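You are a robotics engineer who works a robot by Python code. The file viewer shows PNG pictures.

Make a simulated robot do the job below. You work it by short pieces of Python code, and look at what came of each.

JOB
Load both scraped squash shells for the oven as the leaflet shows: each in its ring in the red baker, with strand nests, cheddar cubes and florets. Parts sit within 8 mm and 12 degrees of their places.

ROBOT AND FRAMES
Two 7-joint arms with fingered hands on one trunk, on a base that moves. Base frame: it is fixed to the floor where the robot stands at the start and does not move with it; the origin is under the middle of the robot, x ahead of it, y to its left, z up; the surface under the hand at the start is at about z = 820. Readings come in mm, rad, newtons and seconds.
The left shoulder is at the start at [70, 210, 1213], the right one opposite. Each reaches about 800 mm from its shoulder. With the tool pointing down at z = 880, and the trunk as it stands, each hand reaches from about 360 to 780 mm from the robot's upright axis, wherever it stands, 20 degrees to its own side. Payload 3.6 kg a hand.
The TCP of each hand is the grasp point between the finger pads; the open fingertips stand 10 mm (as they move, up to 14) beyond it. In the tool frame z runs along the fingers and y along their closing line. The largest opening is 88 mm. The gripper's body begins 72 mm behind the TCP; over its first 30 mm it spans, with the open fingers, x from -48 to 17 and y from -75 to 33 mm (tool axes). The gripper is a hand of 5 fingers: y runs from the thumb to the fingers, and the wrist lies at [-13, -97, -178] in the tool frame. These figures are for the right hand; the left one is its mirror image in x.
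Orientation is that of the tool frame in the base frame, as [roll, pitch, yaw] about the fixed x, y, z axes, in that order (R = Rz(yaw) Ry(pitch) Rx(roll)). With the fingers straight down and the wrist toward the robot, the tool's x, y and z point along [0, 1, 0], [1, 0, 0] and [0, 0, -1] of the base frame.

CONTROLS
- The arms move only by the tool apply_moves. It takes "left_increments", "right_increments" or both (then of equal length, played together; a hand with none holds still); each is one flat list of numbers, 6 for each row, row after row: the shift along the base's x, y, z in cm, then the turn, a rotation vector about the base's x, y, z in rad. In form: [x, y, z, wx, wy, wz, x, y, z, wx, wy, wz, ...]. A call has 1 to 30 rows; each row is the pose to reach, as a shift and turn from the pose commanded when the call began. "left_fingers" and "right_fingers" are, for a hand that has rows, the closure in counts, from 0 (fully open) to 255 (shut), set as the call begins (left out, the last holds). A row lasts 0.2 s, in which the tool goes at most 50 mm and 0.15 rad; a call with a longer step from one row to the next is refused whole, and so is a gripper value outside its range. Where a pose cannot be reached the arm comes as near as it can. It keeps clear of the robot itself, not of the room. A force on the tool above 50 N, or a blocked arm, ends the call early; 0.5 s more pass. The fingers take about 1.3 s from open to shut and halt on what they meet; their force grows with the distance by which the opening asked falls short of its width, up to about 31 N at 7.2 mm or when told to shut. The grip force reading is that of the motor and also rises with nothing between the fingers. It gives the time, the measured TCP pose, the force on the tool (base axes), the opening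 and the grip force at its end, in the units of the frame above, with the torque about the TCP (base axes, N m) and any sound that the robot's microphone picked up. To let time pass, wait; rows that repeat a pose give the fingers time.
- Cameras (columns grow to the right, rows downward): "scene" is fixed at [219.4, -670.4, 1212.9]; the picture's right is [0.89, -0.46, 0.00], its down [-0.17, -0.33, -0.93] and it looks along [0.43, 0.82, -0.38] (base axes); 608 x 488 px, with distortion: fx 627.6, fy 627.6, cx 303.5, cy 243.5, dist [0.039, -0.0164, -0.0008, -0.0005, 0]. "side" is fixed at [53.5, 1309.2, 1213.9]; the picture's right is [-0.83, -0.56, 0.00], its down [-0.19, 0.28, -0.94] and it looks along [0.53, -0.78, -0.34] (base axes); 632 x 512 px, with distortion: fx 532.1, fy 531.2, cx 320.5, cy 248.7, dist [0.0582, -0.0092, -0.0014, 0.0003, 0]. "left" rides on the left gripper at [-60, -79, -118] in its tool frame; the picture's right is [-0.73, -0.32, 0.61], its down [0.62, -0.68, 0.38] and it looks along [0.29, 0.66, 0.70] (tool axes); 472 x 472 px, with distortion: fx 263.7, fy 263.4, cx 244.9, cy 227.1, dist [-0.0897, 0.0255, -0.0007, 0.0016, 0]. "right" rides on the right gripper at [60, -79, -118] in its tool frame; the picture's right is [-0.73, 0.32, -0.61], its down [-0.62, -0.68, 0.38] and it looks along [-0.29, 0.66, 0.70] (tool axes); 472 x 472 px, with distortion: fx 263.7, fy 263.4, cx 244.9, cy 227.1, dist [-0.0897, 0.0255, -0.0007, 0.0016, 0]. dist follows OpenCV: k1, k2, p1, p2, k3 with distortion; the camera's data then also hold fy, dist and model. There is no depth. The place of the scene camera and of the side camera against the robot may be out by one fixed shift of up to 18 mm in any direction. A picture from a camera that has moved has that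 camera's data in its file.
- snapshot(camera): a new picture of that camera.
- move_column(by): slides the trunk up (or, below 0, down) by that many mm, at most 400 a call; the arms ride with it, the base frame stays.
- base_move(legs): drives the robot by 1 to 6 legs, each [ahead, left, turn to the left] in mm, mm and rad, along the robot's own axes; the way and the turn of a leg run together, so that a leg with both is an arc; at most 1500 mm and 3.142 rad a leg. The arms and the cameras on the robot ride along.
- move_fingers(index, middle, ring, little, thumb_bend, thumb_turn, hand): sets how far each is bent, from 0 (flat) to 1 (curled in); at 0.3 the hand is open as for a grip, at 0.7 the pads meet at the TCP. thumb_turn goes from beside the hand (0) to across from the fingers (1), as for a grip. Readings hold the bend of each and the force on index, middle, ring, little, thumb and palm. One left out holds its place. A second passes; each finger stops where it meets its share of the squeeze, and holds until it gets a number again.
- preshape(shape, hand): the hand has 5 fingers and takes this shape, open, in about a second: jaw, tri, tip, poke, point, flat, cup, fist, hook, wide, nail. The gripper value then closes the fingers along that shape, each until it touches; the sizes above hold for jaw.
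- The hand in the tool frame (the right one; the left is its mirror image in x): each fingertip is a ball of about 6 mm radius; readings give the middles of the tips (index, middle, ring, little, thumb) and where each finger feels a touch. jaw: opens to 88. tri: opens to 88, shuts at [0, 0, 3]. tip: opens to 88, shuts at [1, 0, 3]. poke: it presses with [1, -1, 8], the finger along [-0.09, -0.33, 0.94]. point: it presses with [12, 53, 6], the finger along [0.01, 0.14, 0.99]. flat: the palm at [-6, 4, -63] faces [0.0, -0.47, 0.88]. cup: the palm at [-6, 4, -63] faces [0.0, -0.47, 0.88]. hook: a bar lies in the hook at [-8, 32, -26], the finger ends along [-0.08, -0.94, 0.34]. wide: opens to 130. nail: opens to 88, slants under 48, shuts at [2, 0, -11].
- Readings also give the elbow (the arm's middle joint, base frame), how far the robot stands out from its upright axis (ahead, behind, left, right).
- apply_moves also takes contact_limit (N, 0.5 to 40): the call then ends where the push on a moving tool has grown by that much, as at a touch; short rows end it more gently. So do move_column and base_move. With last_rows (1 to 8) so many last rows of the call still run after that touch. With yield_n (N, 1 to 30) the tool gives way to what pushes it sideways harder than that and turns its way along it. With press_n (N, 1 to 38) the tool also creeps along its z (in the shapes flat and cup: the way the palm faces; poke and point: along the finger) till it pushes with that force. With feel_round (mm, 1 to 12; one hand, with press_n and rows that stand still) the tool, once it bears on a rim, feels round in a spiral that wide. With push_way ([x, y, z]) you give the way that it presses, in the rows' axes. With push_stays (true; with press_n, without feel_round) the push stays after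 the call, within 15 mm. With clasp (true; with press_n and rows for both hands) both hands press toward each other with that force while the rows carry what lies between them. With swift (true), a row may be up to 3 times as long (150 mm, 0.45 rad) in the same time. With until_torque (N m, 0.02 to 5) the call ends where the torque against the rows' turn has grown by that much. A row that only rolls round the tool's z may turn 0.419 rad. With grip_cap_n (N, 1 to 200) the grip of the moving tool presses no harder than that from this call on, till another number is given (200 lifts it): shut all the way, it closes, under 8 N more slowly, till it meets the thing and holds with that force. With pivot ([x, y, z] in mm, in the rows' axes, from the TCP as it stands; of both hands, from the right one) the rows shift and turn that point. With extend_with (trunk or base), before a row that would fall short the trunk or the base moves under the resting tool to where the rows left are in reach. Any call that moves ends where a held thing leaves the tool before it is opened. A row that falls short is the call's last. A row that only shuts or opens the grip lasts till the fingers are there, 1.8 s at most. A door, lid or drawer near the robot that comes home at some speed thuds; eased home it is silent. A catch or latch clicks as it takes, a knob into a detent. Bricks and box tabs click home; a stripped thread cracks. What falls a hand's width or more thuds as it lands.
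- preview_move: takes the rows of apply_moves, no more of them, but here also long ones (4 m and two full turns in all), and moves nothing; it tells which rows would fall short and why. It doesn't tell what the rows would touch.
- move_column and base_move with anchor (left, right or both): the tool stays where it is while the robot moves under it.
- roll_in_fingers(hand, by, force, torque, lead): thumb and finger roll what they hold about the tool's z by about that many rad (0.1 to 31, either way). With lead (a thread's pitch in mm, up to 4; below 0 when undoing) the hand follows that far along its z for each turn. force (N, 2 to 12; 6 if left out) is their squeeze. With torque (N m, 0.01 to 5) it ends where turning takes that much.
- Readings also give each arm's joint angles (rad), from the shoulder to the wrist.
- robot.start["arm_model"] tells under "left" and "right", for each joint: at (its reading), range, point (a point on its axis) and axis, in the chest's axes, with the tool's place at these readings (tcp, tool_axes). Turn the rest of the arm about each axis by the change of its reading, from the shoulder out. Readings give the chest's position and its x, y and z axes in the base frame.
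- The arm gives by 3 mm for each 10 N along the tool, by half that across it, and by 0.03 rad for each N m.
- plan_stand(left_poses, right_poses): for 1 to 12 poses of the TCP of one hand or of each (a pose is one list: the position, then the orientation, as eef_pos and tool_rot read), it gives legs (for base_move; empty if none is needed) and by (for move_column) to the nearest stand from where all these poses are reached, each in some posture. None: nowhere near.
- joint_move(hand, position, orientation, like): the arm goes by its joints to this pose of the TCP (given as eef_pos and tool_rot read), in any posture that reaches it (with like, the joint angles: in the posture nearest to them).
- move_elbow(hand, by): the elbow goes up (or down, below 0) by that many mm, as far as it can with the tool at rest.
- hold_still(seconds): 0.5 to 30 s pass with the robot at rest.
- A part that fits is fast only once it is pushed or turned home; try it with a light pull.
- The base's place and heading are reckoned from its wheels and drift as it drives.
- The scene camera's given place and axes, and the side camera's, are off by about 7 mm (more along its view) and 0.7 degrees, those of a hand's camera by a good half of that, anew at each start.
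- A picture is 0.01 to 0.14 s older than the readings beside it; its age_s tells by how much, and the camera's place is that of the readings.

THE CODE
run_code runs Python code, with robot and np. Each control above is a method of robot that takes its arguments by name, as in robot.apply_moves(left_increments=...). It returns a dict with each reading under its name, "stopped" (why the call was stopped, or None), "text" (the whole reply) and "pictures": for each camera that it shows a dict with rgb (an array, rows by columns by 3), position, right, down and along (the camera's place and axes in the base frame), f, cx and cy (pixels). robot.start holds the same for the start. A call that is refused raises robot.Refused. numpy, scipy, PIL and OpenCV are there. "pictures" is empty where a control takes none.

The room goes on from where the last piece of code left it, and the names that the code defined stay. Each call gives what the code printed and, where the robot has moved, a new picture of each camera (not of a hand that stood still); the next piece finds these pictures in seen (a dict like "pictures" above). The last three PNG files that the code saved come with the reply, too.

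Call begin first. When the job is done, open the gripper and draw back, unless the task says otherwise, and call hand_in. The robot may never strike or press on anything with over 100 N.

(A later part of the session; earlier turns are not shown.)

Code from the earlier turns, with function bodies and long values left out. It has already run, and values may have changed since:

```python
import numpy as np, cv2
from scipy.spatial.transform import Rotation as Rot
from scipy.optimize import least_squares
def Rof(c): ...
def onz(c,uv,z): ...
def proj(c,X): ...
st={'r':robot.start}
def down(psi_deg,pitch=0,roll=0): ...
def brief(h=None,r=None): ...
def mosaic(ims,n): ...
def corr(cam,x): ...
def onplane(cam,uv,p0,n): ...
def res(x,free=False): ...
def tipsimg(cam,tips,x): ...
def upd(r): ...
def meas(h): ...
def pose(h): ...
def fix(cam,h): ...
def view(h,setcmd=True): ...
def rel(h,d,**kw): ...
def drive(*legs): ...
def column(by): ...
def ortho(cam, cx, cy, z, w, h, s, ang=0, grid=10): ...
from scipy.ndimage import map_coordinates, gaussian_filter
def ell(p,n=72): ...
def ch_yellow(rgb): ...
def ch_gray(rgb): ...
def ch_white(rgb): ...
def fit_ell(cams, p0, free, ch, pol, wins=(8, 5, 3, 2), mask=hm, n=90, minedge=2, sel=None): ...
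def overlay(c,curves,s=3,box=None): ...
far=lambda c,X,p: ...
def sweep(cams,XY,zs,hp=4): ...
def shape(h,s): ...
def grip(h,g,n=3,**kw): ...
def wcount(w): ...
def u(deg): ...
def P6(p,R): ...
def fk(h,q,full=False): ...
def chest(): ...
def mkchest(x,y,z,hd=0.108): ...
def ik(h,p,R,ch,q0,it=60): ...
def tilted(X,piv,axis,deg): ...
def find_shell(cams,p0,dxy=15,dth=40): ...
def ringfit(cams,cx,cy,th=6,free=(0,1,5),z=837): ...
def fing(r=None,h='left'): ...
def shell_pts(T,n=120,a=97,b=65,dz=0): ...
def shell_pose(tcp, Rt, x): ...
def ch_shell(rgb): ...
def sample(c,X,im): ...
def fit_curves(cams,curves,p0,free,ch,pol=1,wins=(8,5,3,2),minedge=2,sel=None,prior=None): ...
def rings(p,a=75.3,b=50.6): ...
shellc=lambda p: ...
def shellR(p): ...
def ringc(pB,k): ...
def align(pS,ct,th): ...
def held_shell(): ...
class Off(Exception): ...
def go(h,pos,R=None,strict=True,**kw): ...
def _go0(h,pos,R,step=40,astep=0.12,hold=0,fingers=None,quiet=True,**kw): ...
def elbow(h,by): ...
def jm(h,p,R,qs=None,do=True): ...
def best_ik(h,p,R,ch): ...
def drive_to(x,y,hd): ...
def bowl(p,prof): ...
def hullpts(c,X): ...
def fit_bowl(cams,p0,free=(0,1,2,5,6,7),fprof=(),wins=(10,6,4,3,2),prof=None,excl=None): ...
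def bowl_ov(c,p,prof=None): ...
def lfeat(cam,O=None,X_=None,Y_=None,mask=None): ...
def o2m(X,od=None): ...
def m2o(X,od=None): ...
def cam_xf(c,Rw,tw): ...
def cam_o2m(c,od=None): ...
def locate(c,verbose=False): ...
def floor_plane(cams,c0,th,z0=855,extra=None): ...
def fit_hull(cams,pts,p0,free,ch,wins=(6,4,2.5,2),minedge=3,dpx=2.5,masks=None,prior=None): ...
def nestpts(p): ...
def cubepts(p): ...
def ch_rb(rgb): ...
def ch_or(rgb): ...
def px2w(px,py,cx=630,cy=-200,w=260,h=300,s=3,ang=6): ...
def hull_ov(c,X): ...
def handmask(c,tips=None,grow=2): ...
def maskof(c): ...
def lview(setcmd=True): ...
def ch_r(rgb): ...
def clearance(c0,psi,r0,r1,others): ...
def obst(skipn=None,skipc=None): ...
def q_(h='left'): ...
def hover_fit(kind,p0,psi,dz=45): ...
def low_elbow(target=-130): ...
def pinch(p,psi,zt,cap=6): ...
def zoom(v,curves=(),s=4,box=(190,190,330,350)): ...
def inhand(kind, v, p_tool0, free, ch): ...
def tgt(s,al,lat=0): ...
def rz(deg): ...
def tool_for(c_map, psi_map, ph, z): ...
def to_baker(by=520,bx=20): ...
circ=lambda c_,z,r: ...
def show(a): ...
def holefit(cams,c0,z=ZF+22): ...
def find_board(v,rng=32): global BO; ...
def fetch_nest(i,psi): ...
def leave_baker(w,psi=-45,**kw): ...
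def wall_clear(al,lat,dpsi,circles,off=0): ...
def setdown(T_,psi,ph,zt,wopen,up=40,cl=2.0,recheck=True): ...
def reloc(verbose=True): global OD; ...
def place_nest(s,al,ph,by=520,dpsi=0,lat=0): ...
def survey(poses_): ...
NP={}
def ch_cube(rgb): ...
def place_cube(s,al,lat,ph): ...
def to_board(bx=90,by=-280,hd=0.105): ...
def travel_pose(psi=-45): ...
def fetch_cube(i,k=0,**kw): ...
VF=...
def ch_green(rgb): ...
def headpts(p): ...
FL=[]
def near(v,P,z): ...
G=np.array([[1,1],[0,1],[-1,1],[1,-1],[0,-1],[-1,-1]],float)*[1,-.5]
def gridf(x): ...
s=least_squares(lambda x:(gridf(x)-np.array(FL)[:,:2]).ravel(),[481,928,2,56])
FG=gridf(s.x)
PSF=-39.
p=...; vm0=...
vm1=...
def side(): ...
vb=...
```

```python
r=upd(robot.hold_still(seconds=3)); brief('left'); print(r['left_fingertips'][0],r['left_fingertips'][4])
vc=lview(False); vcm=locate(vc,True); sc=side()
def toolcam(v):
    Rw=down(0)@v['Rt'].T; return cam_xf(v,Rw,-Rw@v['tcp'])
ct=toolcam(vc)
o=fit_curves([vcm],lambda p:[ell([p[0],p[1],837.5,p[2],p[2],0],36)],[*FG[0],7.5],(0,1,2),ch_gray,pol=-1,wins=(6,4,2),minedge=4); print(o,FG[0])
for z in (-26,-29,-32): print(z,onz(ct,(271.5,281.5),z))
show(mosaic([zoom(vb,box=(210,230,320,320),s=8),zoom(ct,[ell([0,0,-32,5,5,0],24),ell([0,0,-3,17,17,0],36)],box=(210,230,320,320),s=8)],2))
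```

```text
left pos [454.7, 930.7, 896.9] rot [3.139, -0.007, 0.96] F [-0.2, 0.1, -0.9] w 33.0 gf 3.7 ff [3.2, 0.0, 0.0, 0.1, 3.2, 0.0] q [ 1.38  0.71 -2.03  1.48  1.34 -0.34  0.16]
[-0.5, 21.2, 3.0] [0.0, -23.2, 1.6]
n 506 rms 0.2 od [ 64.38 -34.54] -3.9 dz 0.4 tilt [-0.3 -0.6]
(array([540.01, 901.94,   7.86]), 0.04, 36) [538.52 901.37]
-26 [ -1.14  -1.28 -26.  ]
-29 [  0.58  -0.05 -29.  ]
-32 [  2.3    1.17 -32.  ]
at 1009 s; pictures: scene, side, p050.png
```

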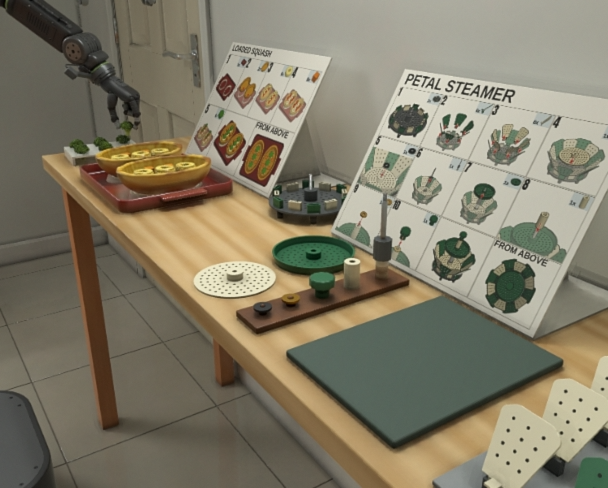

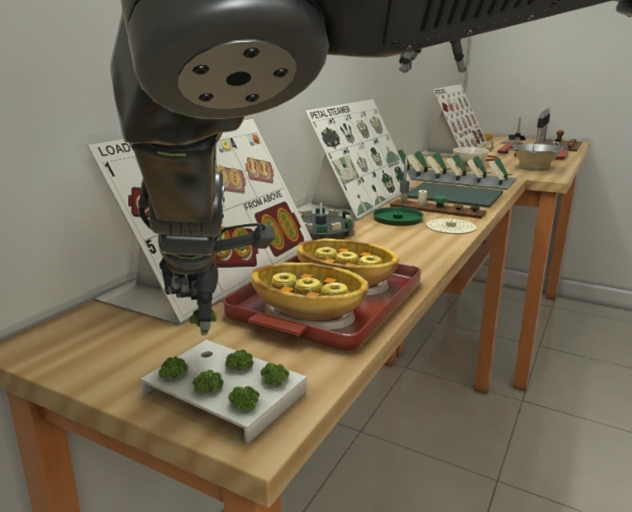

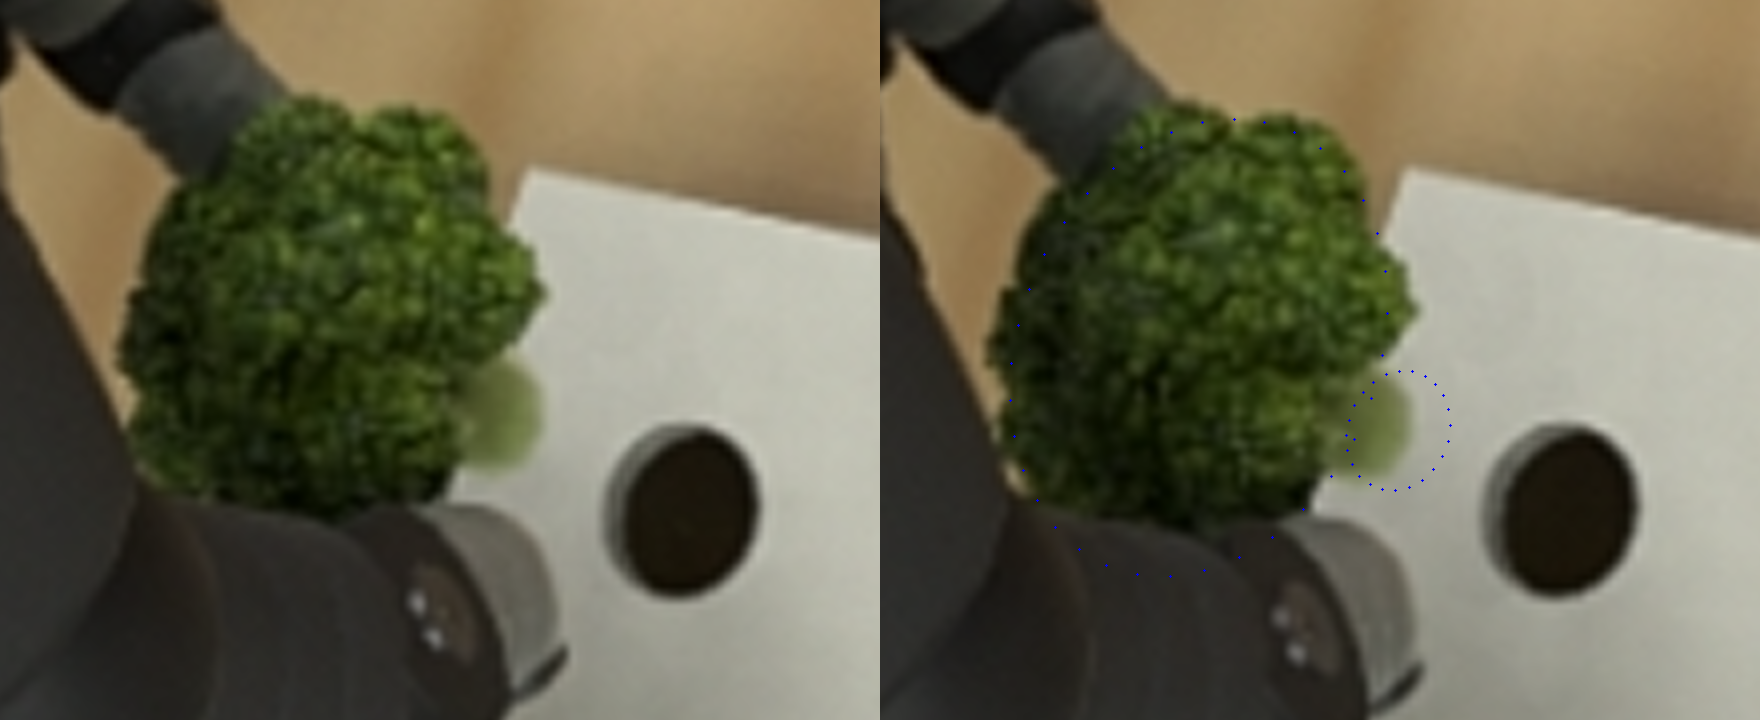

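```python
ZN=876.3
def stem_ov(c,ph,zt=-27):
    P=c['tcp']+c['Rt']@np.array([ph[1],ph[0],-zt]); return ell([P[0],P[1],P[2],4.3,4.3,0],20)
try:
    ph=np.array([-0.7,-0.9])
    p0,R0=pose('left'); go('left',(p0[0],p0[1],975),R0,step=20); travel_pose(-35); low_elbow()
    to_baker(380,15); vm=reloc()
    T_=NP['A',44.5][:2]
    go('left',*tool_for(T_,PSF,ph,965),step=25); vm=reloc(); print(q_())
    go('left',*tool_for(T_,PSF,ph,930),step=12,hold=1); vm=reloc(); print(q_()); o=holefit([vm],T_,874.5); print(o,T_)
    va=vm
    go('left',*tool_for(T_,PSF,ph,908),step=6,hold=1); vm=reloc(); brief('left'); print(vm['tcp'])
    show(mosaic([zoom(c,[stem_ov(c,ph),ell([*T_,874.5,8,8,0],30)],box=(210,220,340,340),s=7) for c in (va,vm)],2))
except Off as e:
    print('OFF',e); brief('left')
```

```text
elbow [99.0, 1147.5, 1171.1] [ 0.87  0.87 -1.06  1.84  1.1  -0.99  0.08] None
base [-38.0, 376.8, 0.165] None
n 225 rms 0.2 od [ 66.57 -31.43] -3.85 dz 0.1 tilt [ 0.3 -0.2]
n 378 rms 0.21 od [ 65.92 -30.96] -3.97 dz -0.2 tilt [ 0.3 -0. ]
[ 0.92  0.64 -1.09  1.5   1.1  -0.94 -0.06]
n 385 rms 0.22 od [ 65.69 -31.18] -3.93 dz -0.0 tilt [-0.3  0.6]
[ 0.87  0.62 -1.1   1.45  1.06 -0.87 -0.08]
(array([580.42, 559.79,   8.41]), 0.38, 36) [580.23 559.29]
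n 286 rms 0.23 od [ 66.22 -32.41] -3.94 dz -0.2 tilt [-0.9  0.7]
left pos [518.6, 590.8, 908.1] rot [-3.138, 0.003, 0.955] F [-0.7, 0.7, -0.6] w 32.2 gf 3.9 ff [3.3, 0.1, 0.1, 0.1, 3.4, 0.1] q [ 0.85  0.59 -1.11  1.38  1.08 -0.83 -0.13]
[581.89 558.73 907.94]
at 1019 s; pictures: scene, right, left, side, p051.png
```

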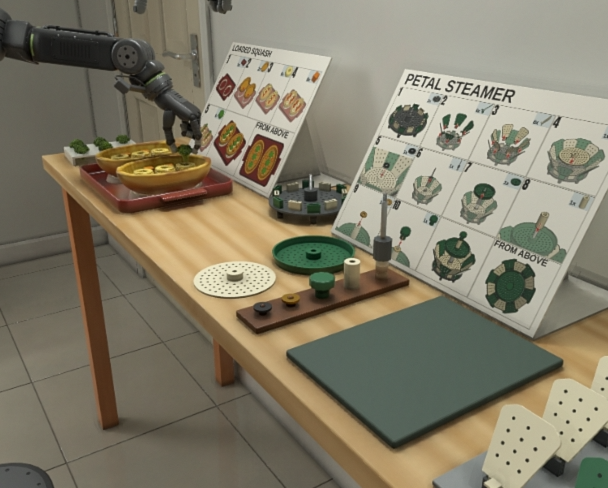

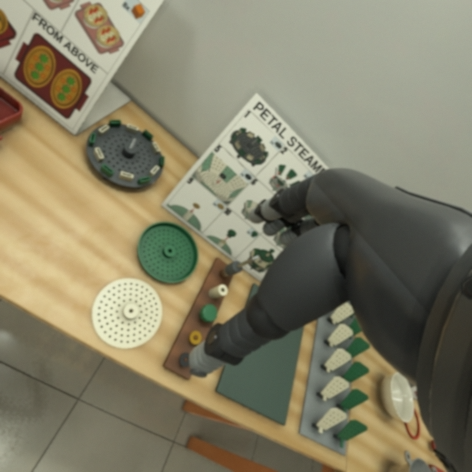

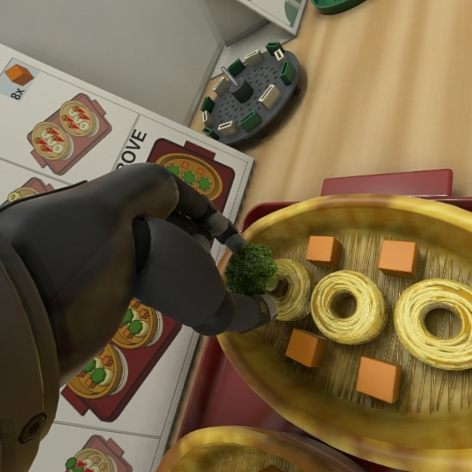

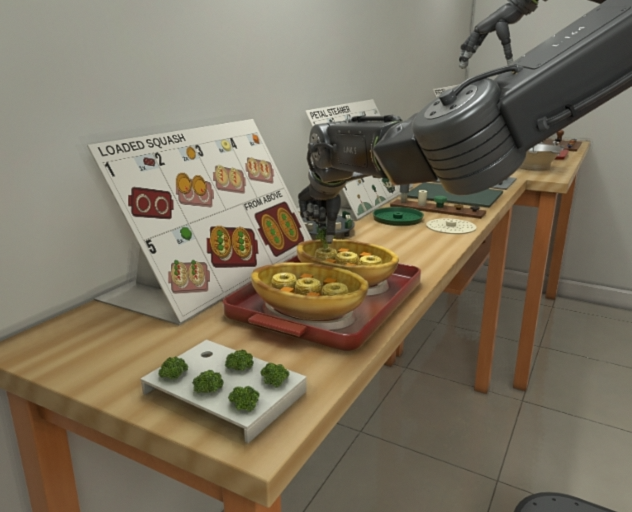

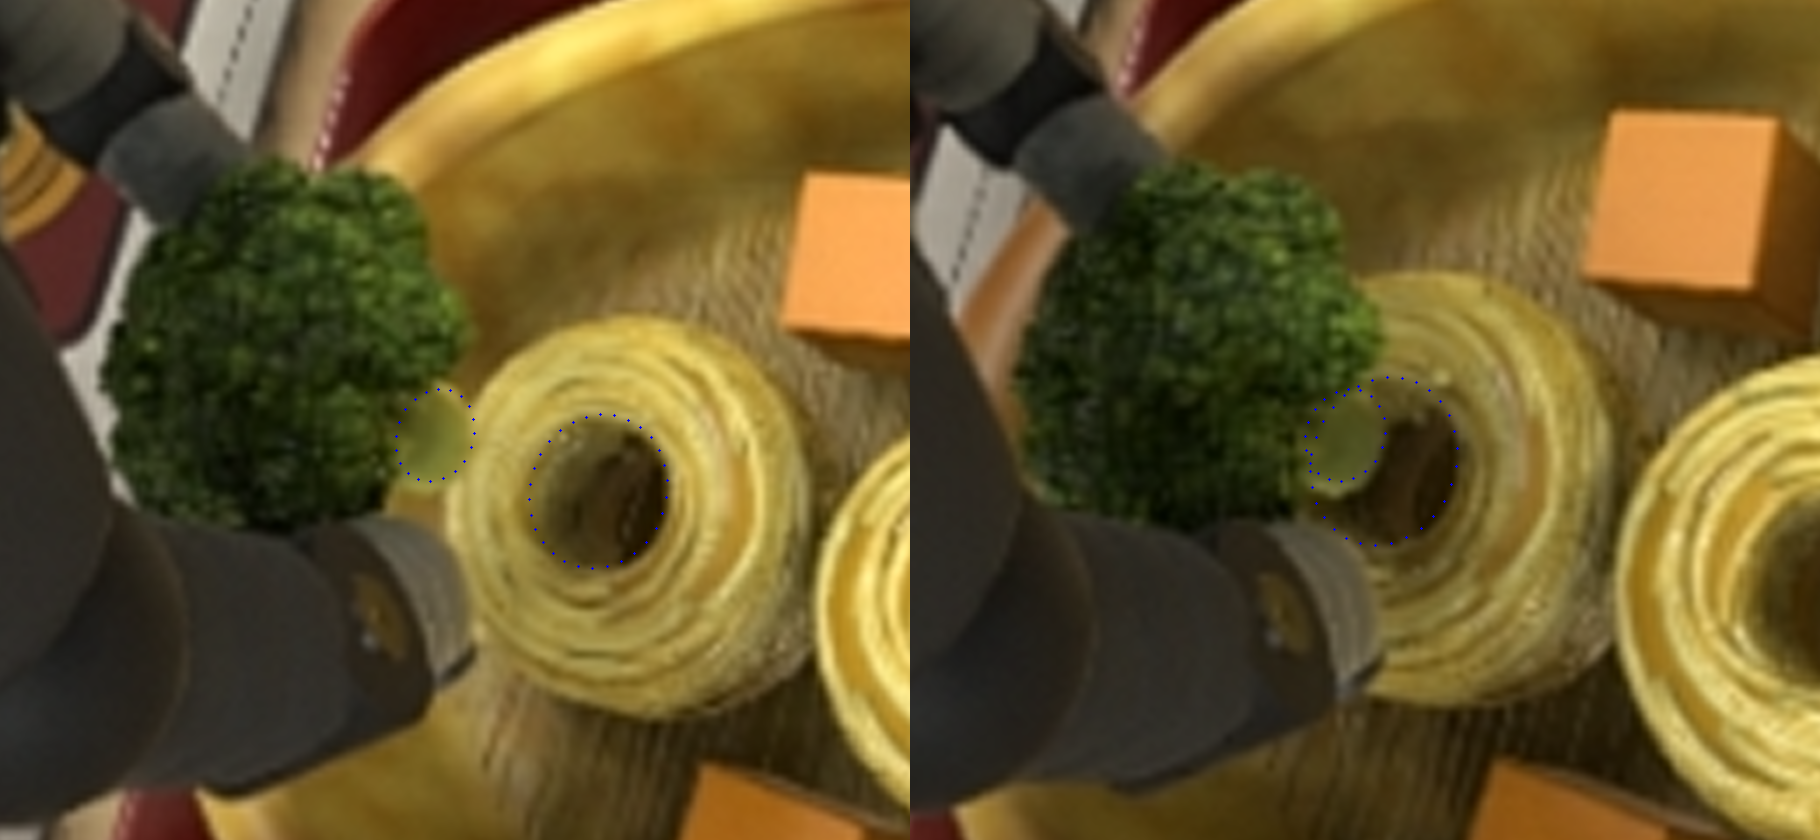

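```python
try:
    p0,R0=pose('left')
    r=go('left',(p0[0]-0.4,p0[1]+0.5,898),R0,step=2,contact_limit=2,hold=1); brief('left'); va=locate(lview(False))
    r=go('left',(p0[0]-0.4,p0[1]+0.5,890),R0,step=1,contact_limit=2,hold=2); brief('left'); print(r['left_mean force'] if 'left_mean force' in r else None); vb=locate(lview(False)); print(vb['tcp'])
    sc=robot.snapshot(camera='scene')['pictures']['scene']['rgb']
    show(mosaic([zoom(c,[ell([*T_,874.5,8,8,0],30)],box=(210,220,340,340),s=7) for c in (va,vb)],2))
    show(cv2.resize(sc[125:195,140:230],None,fx=10,fy=10,interpolation=cv2.INTER_CUBIC))
except Off as e:
    print('OFF',e); brief('left')
```

```text
left pos [517.3, 590.0, 895.6] rot [-3.14, 0.003, 0.955] F [1.0, -0.4, -1.1] w 32.1 gf 4.0 ff [3.4, 0.1, 0.1, 0.0, 3.4, 0.0] q [ 0.84  0.58 -1.11  1.35  1.08 -0.81 -0.15]
left pos [519.1, 589.7, 889.8] rot [-3.138, 0.003, 0.955] F [-0.3, -0.4, 0.1] w 32.6 gf 4.3 ff [3.3, 0.0, 0.0, 0.1, 3.3, 0.0] q [ 0.83  0.56 -1.12  1.32  1.08 -0.79 -0.17]
[0.14, 0.11, -0.26]
[582.48 558.72 889.45]
at 1023 s; pictures: scene, left, side, p052.png, p053.png
```

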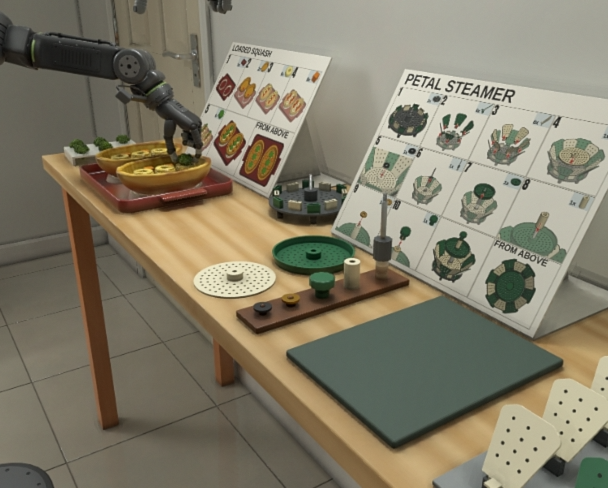

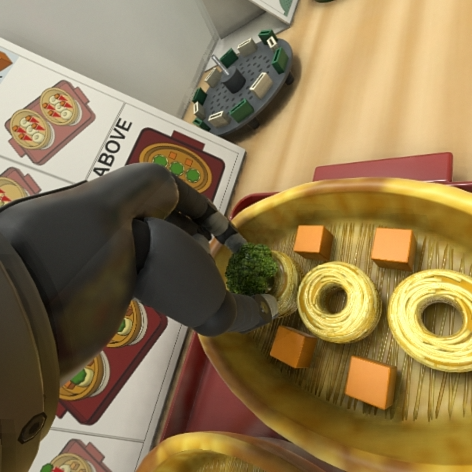

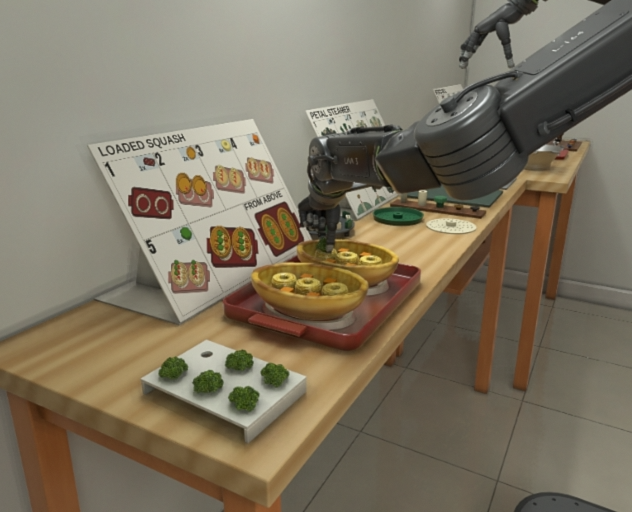

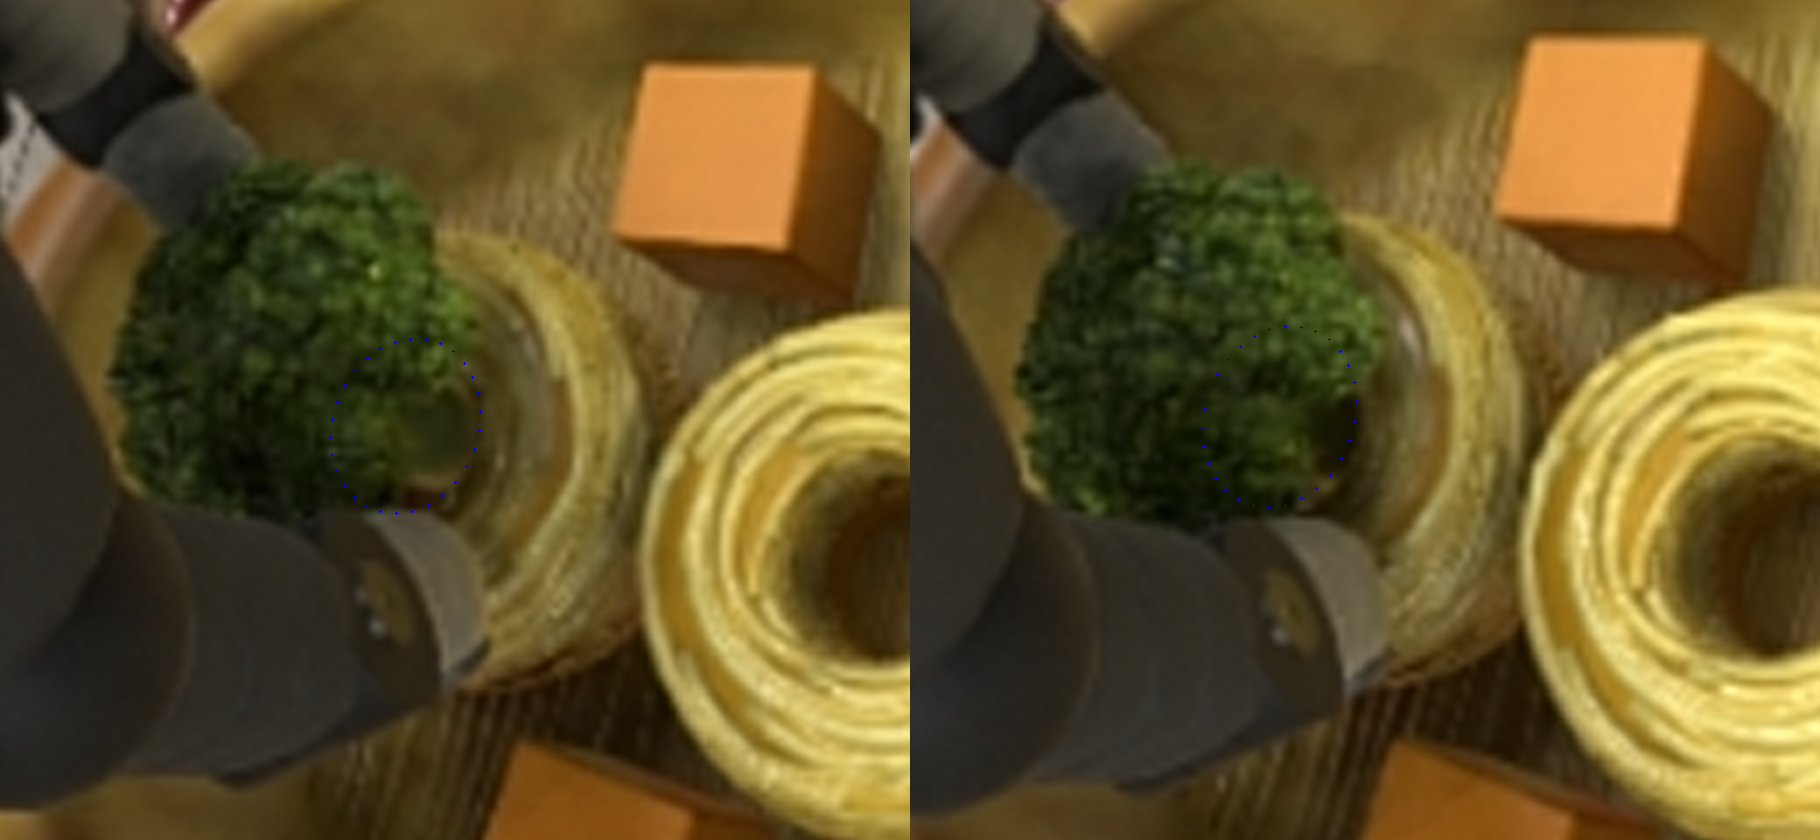

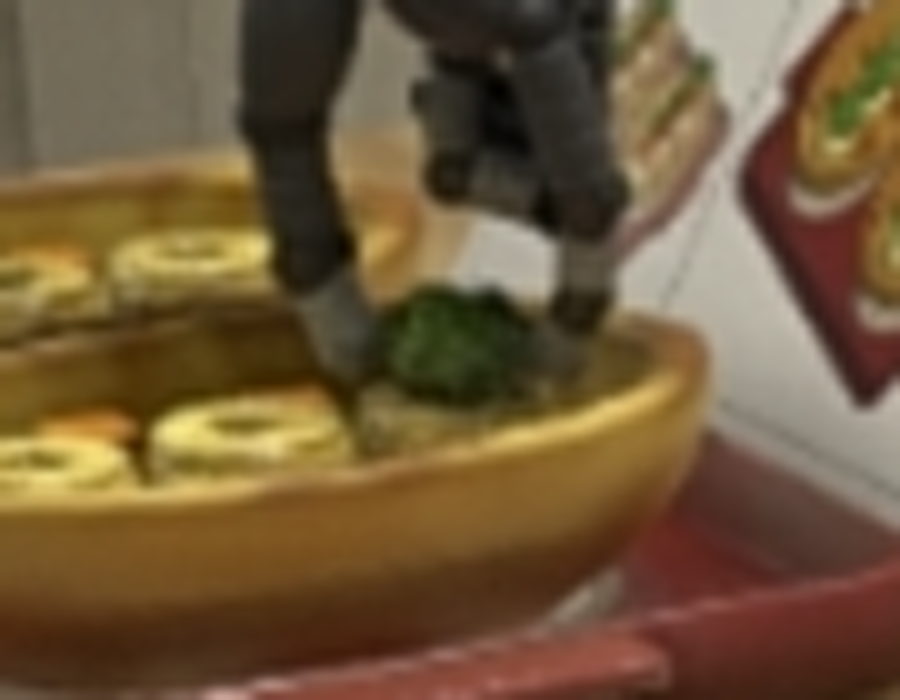

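```python
try:
    p0,R0=pose('left'); p0=p0+[-1,0.6,0]
    for z in (888.5,887,885.5,884,882.5):
        r=go('left',(p0[0],p0[1],z),R0,step=0.8,contact_limit=3,hold=1); r=upd(robot.hold_still(seconds=1.0))
        print(z,r['left_eef_pos'],r['left_ft_force'],r.get('left_mean force'),r['left_finger forces'],r['left_gripper_width'],r['left_fingertips'][0],r['left_fingertips'][4])
        if (r.get('left_mean force') or r['left_ft_force'])[2]>0.8: break
    vc=locate(lview(False)); print(vc['tcp'])
    show(mosaic([zoom(c,[ell([*T_,874.5,8,8,0],30)],box=(210,220,340,340),s=7) for c in (vb,vc)],2))
except Off as e:
    print('OFF',e); brief('left')
```

```text
888.5 [518.9, 589.5, 888.2] [0.8, 0.4, -0.4] [-0.31, -0.16, -0.19] [3.4, 0.0, 0.1, 0.1, 3.3, 0.0] 32.6 [-0.5, 21.2, 3.0] [-1.3, -22.6, 1.8]
887 [518.1, 590.6, 887.8] [0.6, 0.0, 3.6] [0.32, 0.08, 2.94] [4.3, 0.1, 0.0, 0.0, 4.0, 0.1] 32.5 [-0.5, 21.2, 3.0] [-1.3, -22.6, 1.8]
[581.08 559.33 887.06]
at 1027 s; pictures: scene, side, p054.png
```

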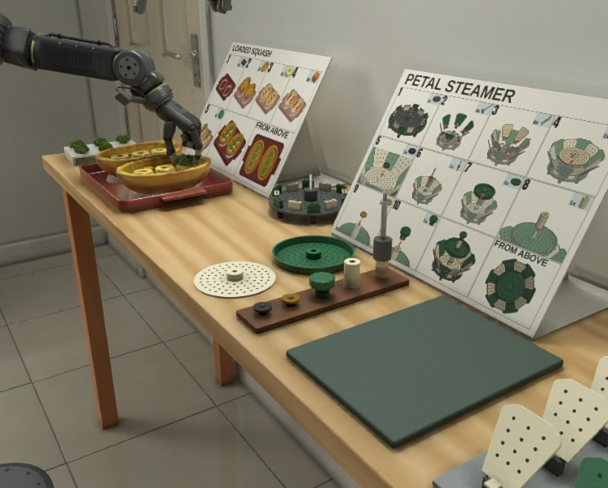

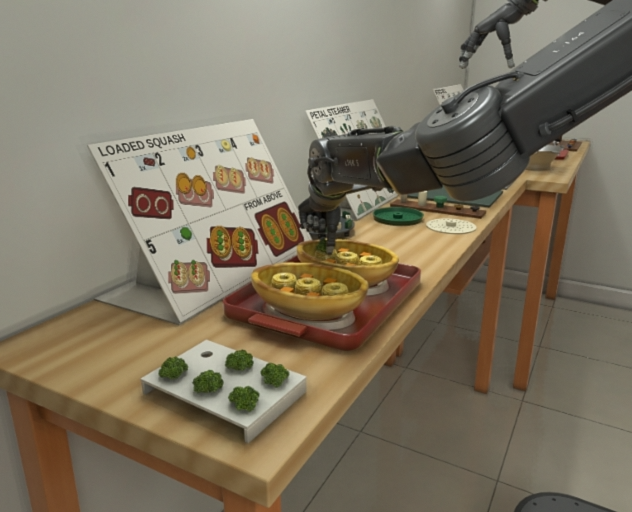

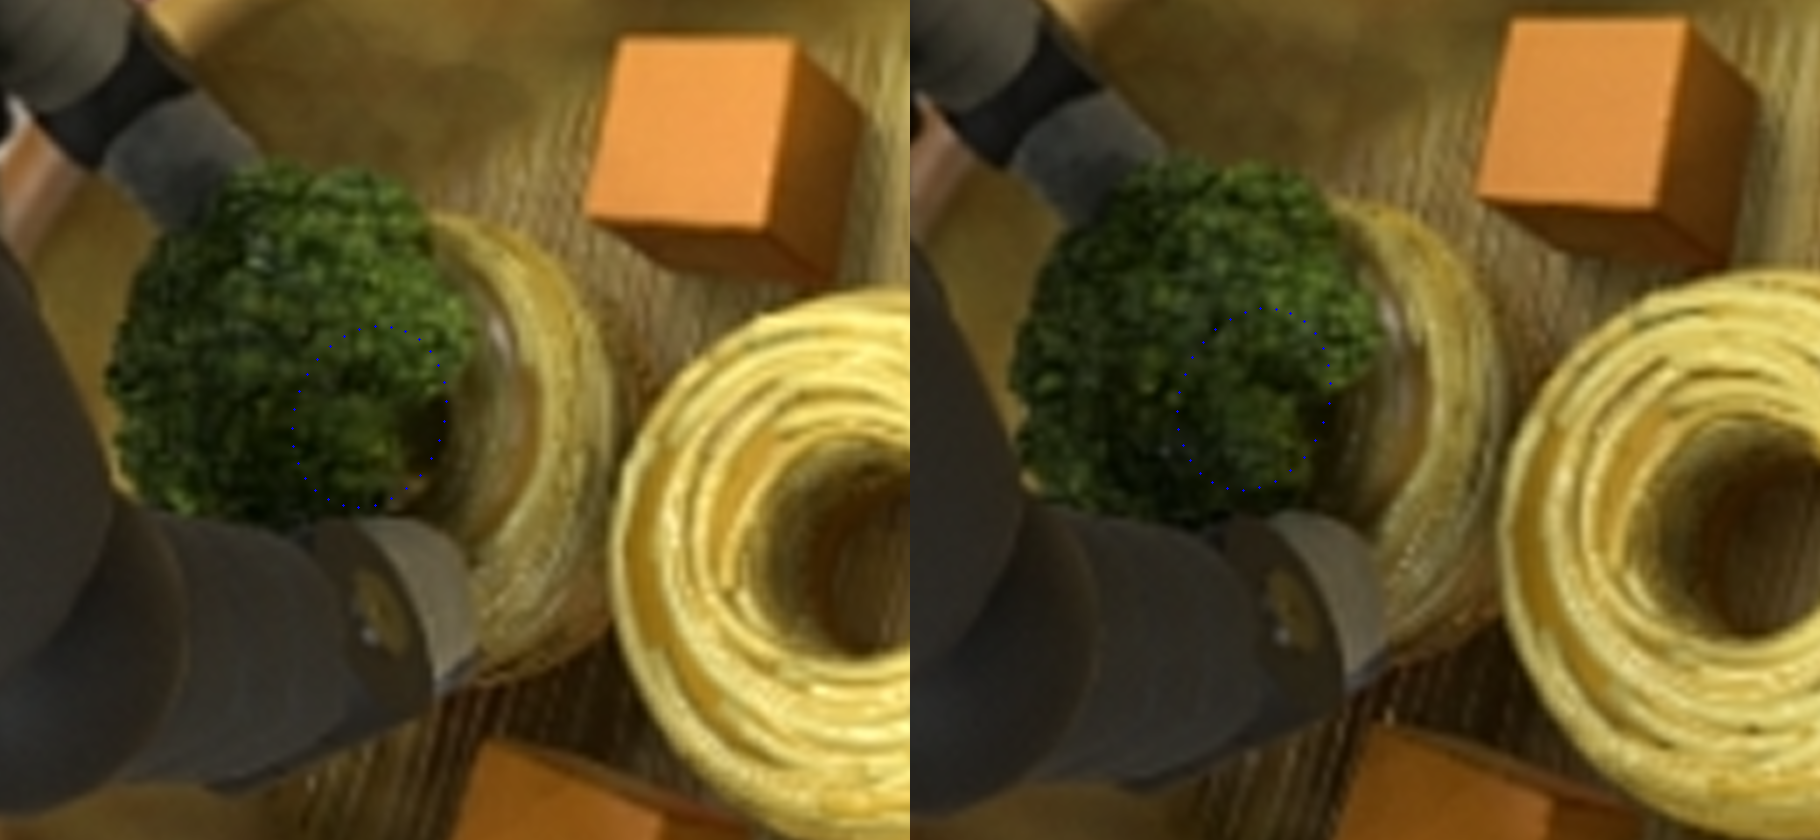

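```python
try:
    p0,R0=pose('left'); print(p0)
    go('left',p0+[0,0,0.8],R0,step=0.8,hold=1)
    r=grip('left',wcount(44),n=6); brief('left'); vd=locate(lview(False))
    p0,R0=pose('left'); go('left',p0+[0,0,40],R0,step=5,hold=1); ve=reloc()
    p,e,n=fit_hull([ve],headpts,[*T_,884.7,16.6,10],(0,1),ch_green,wins=(5,3),minedge=2); print(p,e,n,p[:2]-T_)
    show(mosaic([zoom(c,[hull_ov(c,headpts([*T_,884.7,16.6,10]))],box=(200,210,340,350),s=4) for c in (vc,vd,ve)],3))
    sc=robot.snapshot(camera='scene')['pictures']['scene']['rgb']; sd=side()['rgb']
    show(mosaic([cv2.resize(sc[125:195,140:230],None,fx=10,fy=10,interpolation=cv2.INTER_CUBIC),cv2.resize(sd[215:285,290:380],None,fx=10,fy=10,interpolation=cv2.INTER_CUBIC)],2))
except Off as e:
    print('OFF',e); brief('left')
```

```text
[516.85 591.58 887.  ]
left pos [517.7, 590.5, 886.0] rot [-3.138, 0.003, 0.955] F [-0.1, 0.6, 0.4] w 43.8 gf 0.2 ff [0.1, 0.1, 0.0, 0.0, 0.0, 0.0] q [ 0.83  0.56 -1.12  1.32  1.08 -0.78 -0.17]
n 319 rms 0.22 od [ 66.47 -32.01] -3.93 dz 0.3 tilt [0.9 1.6]
[580.65 558.39 884.7   16.6   10.  ] 0.81 51 [ 0.42 -0.9 ]
at 1032 s; pictures: scene, left, side, p055.png, p056.png
```

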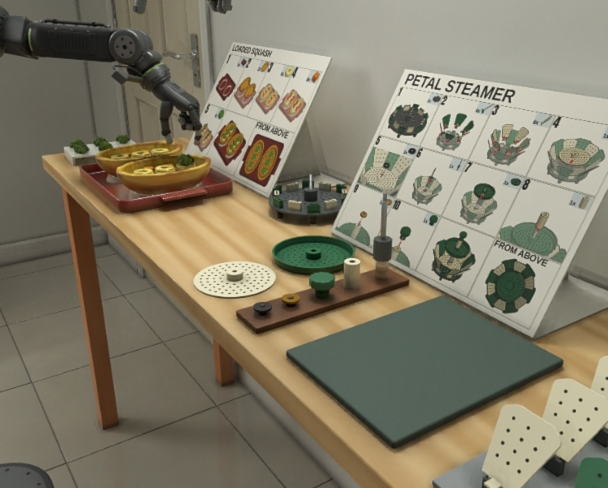

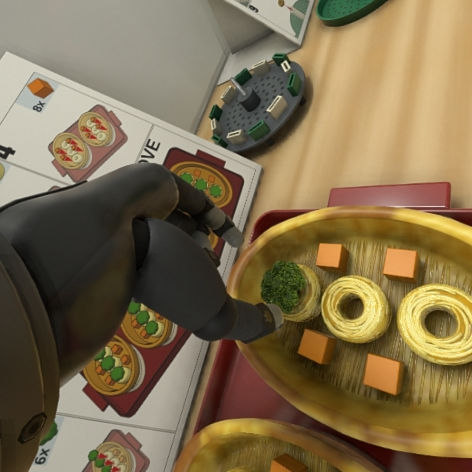

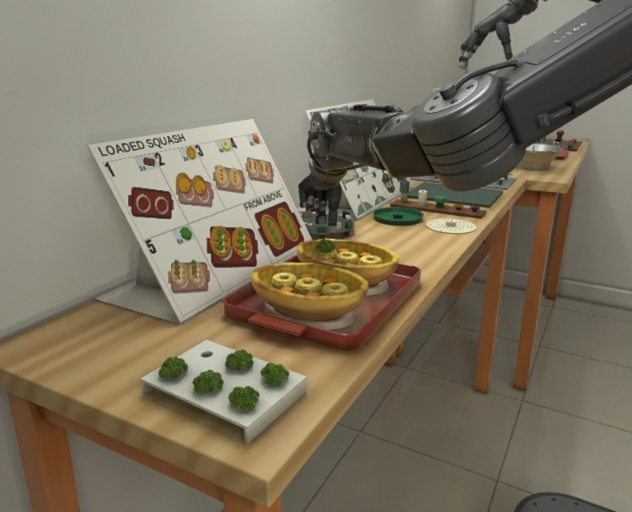

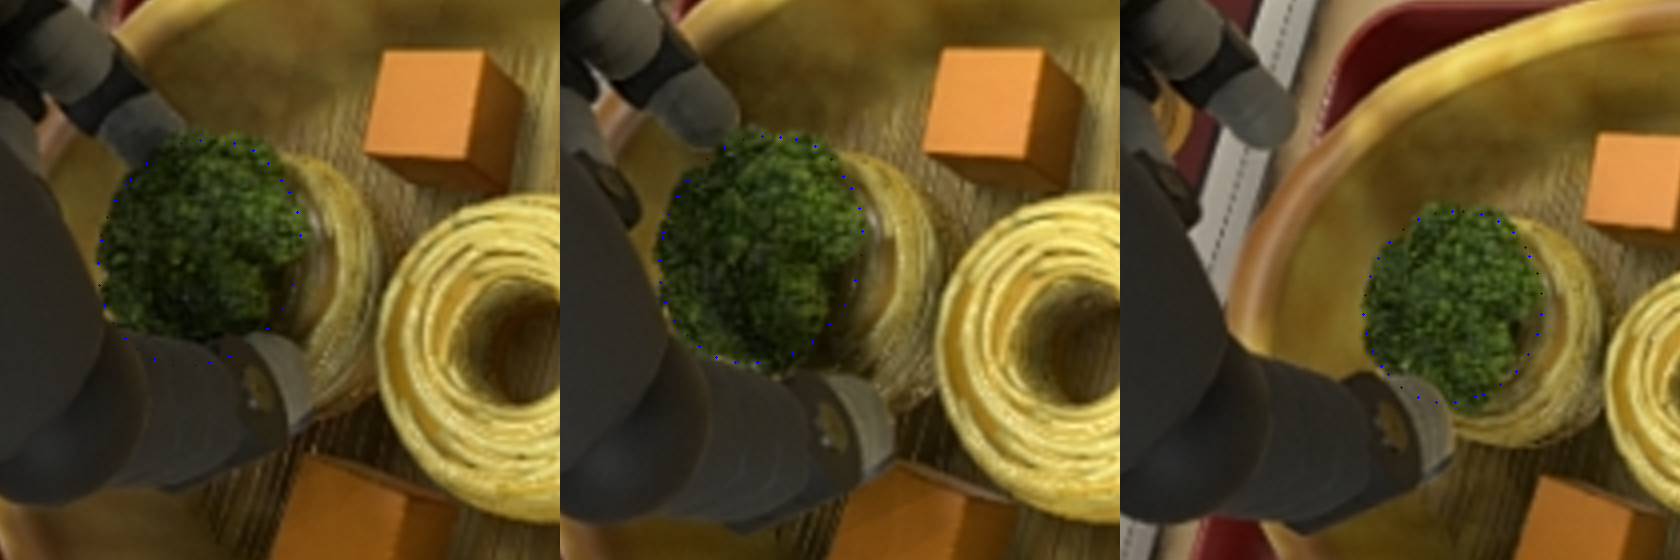

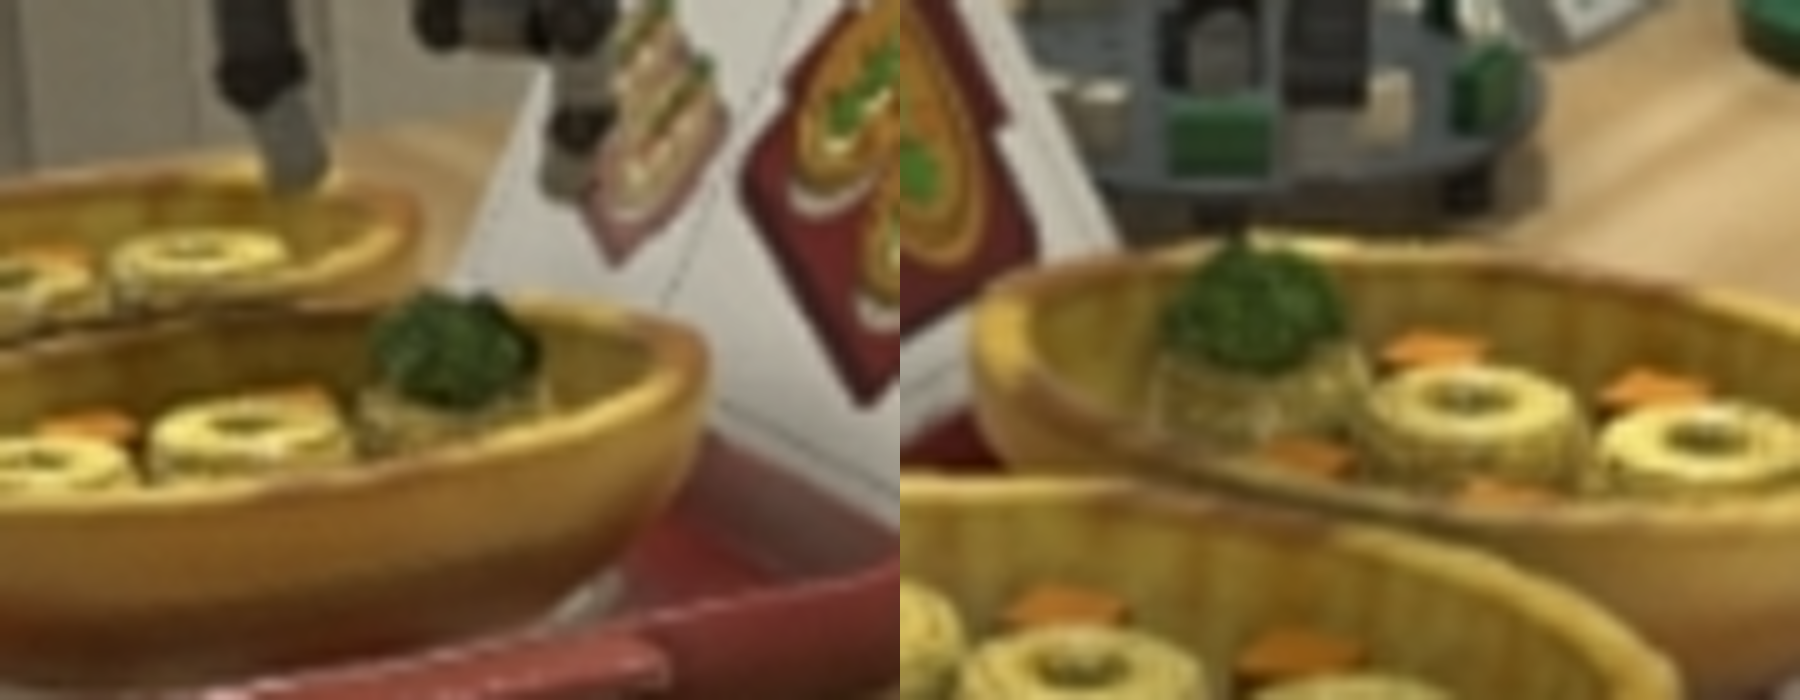

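```python
from scipy.optimize import minimize
def hp(c,s1=0.8,s2=5):
    g=np.log(c['rgb'][...,1].astype(float)+8); m=(gaussian_filter(ch_green(c['rgb']),0.7)>22)
    m=cv2.morphologyEx(m.astype('u1'),cv2.MORPH_CLOSE,np.ones((5,5),'u1'))>0
    w=m.astype(float); nb=lambda a,s: gaussian_filter(a*w,s)/np.maximum(gaussian_filter(w,s),1e-3)
    return (nb(g,s1)-nb(g,s2))*w, w
def surf(c,c0,r=16.3,h=11.5):
    # points of the head's ellipsoid seen in picture c, one for each pixel
    uv0=proj(c,np.array([c0]))[0]; ys,xs=np.mgrid[-45:46,-45:46]; uv=np.c_[xs.ravel()+round(uv0[0]),ys.ravel()+round(uv0[1])].astype(float)
    K=np.array([[c['f'],0,c['cx']],[0,c['fy'],c['cy']],[0,0,1.]]); xy=cv2.undistortPoints(uv[:,None],K,np.array(c['dist'],float))[:,0]
    d=np.c_[xy,np.ones(len(xy))]@Rof(c); sc_=np.array([r,r,h]); o=(c['position']-c0)/sc_; dd=d/sc_
    a=(dd*dd).sum(1); b=dd@o; disc=b*b-a*(o@o-1); ok=disc>0.12*a
    t=(-b[ok]-np.sqrt(disc[ok]))/a[ok]; return c['position']+d[ok]*t[:,None]-c0, uv[ok]
def fl_tilt(pairs,c0,c1,yaw0=0):
    D=[]
    for a,b in pairs:
        X,uv=surf(a,np.array(c0,float)); out=[]
        for s1 in (2.0,1.2,0.7):
            ia,wa=hp(a,s1); ib,wb=hp(b,s1); i_,j_=uv[:,1].astype(int).clip(0,471),uv[:,0].astype(int).clip(0,471)
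            k=cv2.erode(wa,np.ones((3,3)))[i_,j_]>0; out.append((X[k],ia[i_,j_][k],ib,wb,b))
        D.append(out)
    def sc(x,l):
        R=Rot.from_rotvec(np.radians(x[3:])).as_matrix(); S=[]
        for out in D:
            X,va,ib,wb,b=out[l]; q=proj(b,X@R.T+c1+x[:3]); vb=map_coordinates(ib,[q[:,1],q[:,0]],order=1); 
            S.append((va@vb)/np.sqrt((va@va)*(vb@vb)+1e-9))
        return -np.mean(S)
    best=None
    for yw in (-12,0,12):
        x=np.r_[0,0,0,0,0,yaw0+yw].astype(float)
        for l in range(3):
            sx=np.array([1,1,1,4,4,4.]); o=minimize(lambda y: sc(y*sx,l)+0.002*(y[2])**2,x/sx,method='Nelder-Mead',options=dict(initial_simplex=x/sx+np.vstack([np.zeros(6),np.eye(6)*(1.0 if l==0 else .4)]),xatol=.02,fatol=1e-4,maxfev=900)); x=o.x*sx
        if best is None or o.fun<best[1]: best=(x,o.fun)
    x=best[0]; R=Rot.from_rotvec(np.radians(x[3:])).as_matrix()
    return np.round(x,1),round(-best[1],2),round(float(np.degrees(np.arccos(R[2,2]))),1)
import time; t0=time.time()
print(fl_tilt([(vm0,vd)],[*FG[0],849],np.array([*T_,884.7])), time.time()-t0)
print('closing:',fl_tilt([(vm0,vm1)],[*FG[0],849],np.array([*FG[0],849])))
print('control:',fl_tilt([(VF[3],vm0)],[*FG[0],849],np.array([*FG[0],849])))
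```

```text
(array([ 0.6, -0.2, -0.7, -0.6, -0.1,  1.3]), np.float64(0.7), 0.6) 4.306801080703735
closing: (array([ 1.2, -1.1, -0.1,  1. , -0.6,  0.8]), np.float64(0.77), 1.1)
control: (array([-0.3, -0.6, -0.6, -2.6,  4.3, -1. ]), np.float64(0.55), 5.0)
at 1032 s; pictures: none, as the robot has not moved
```

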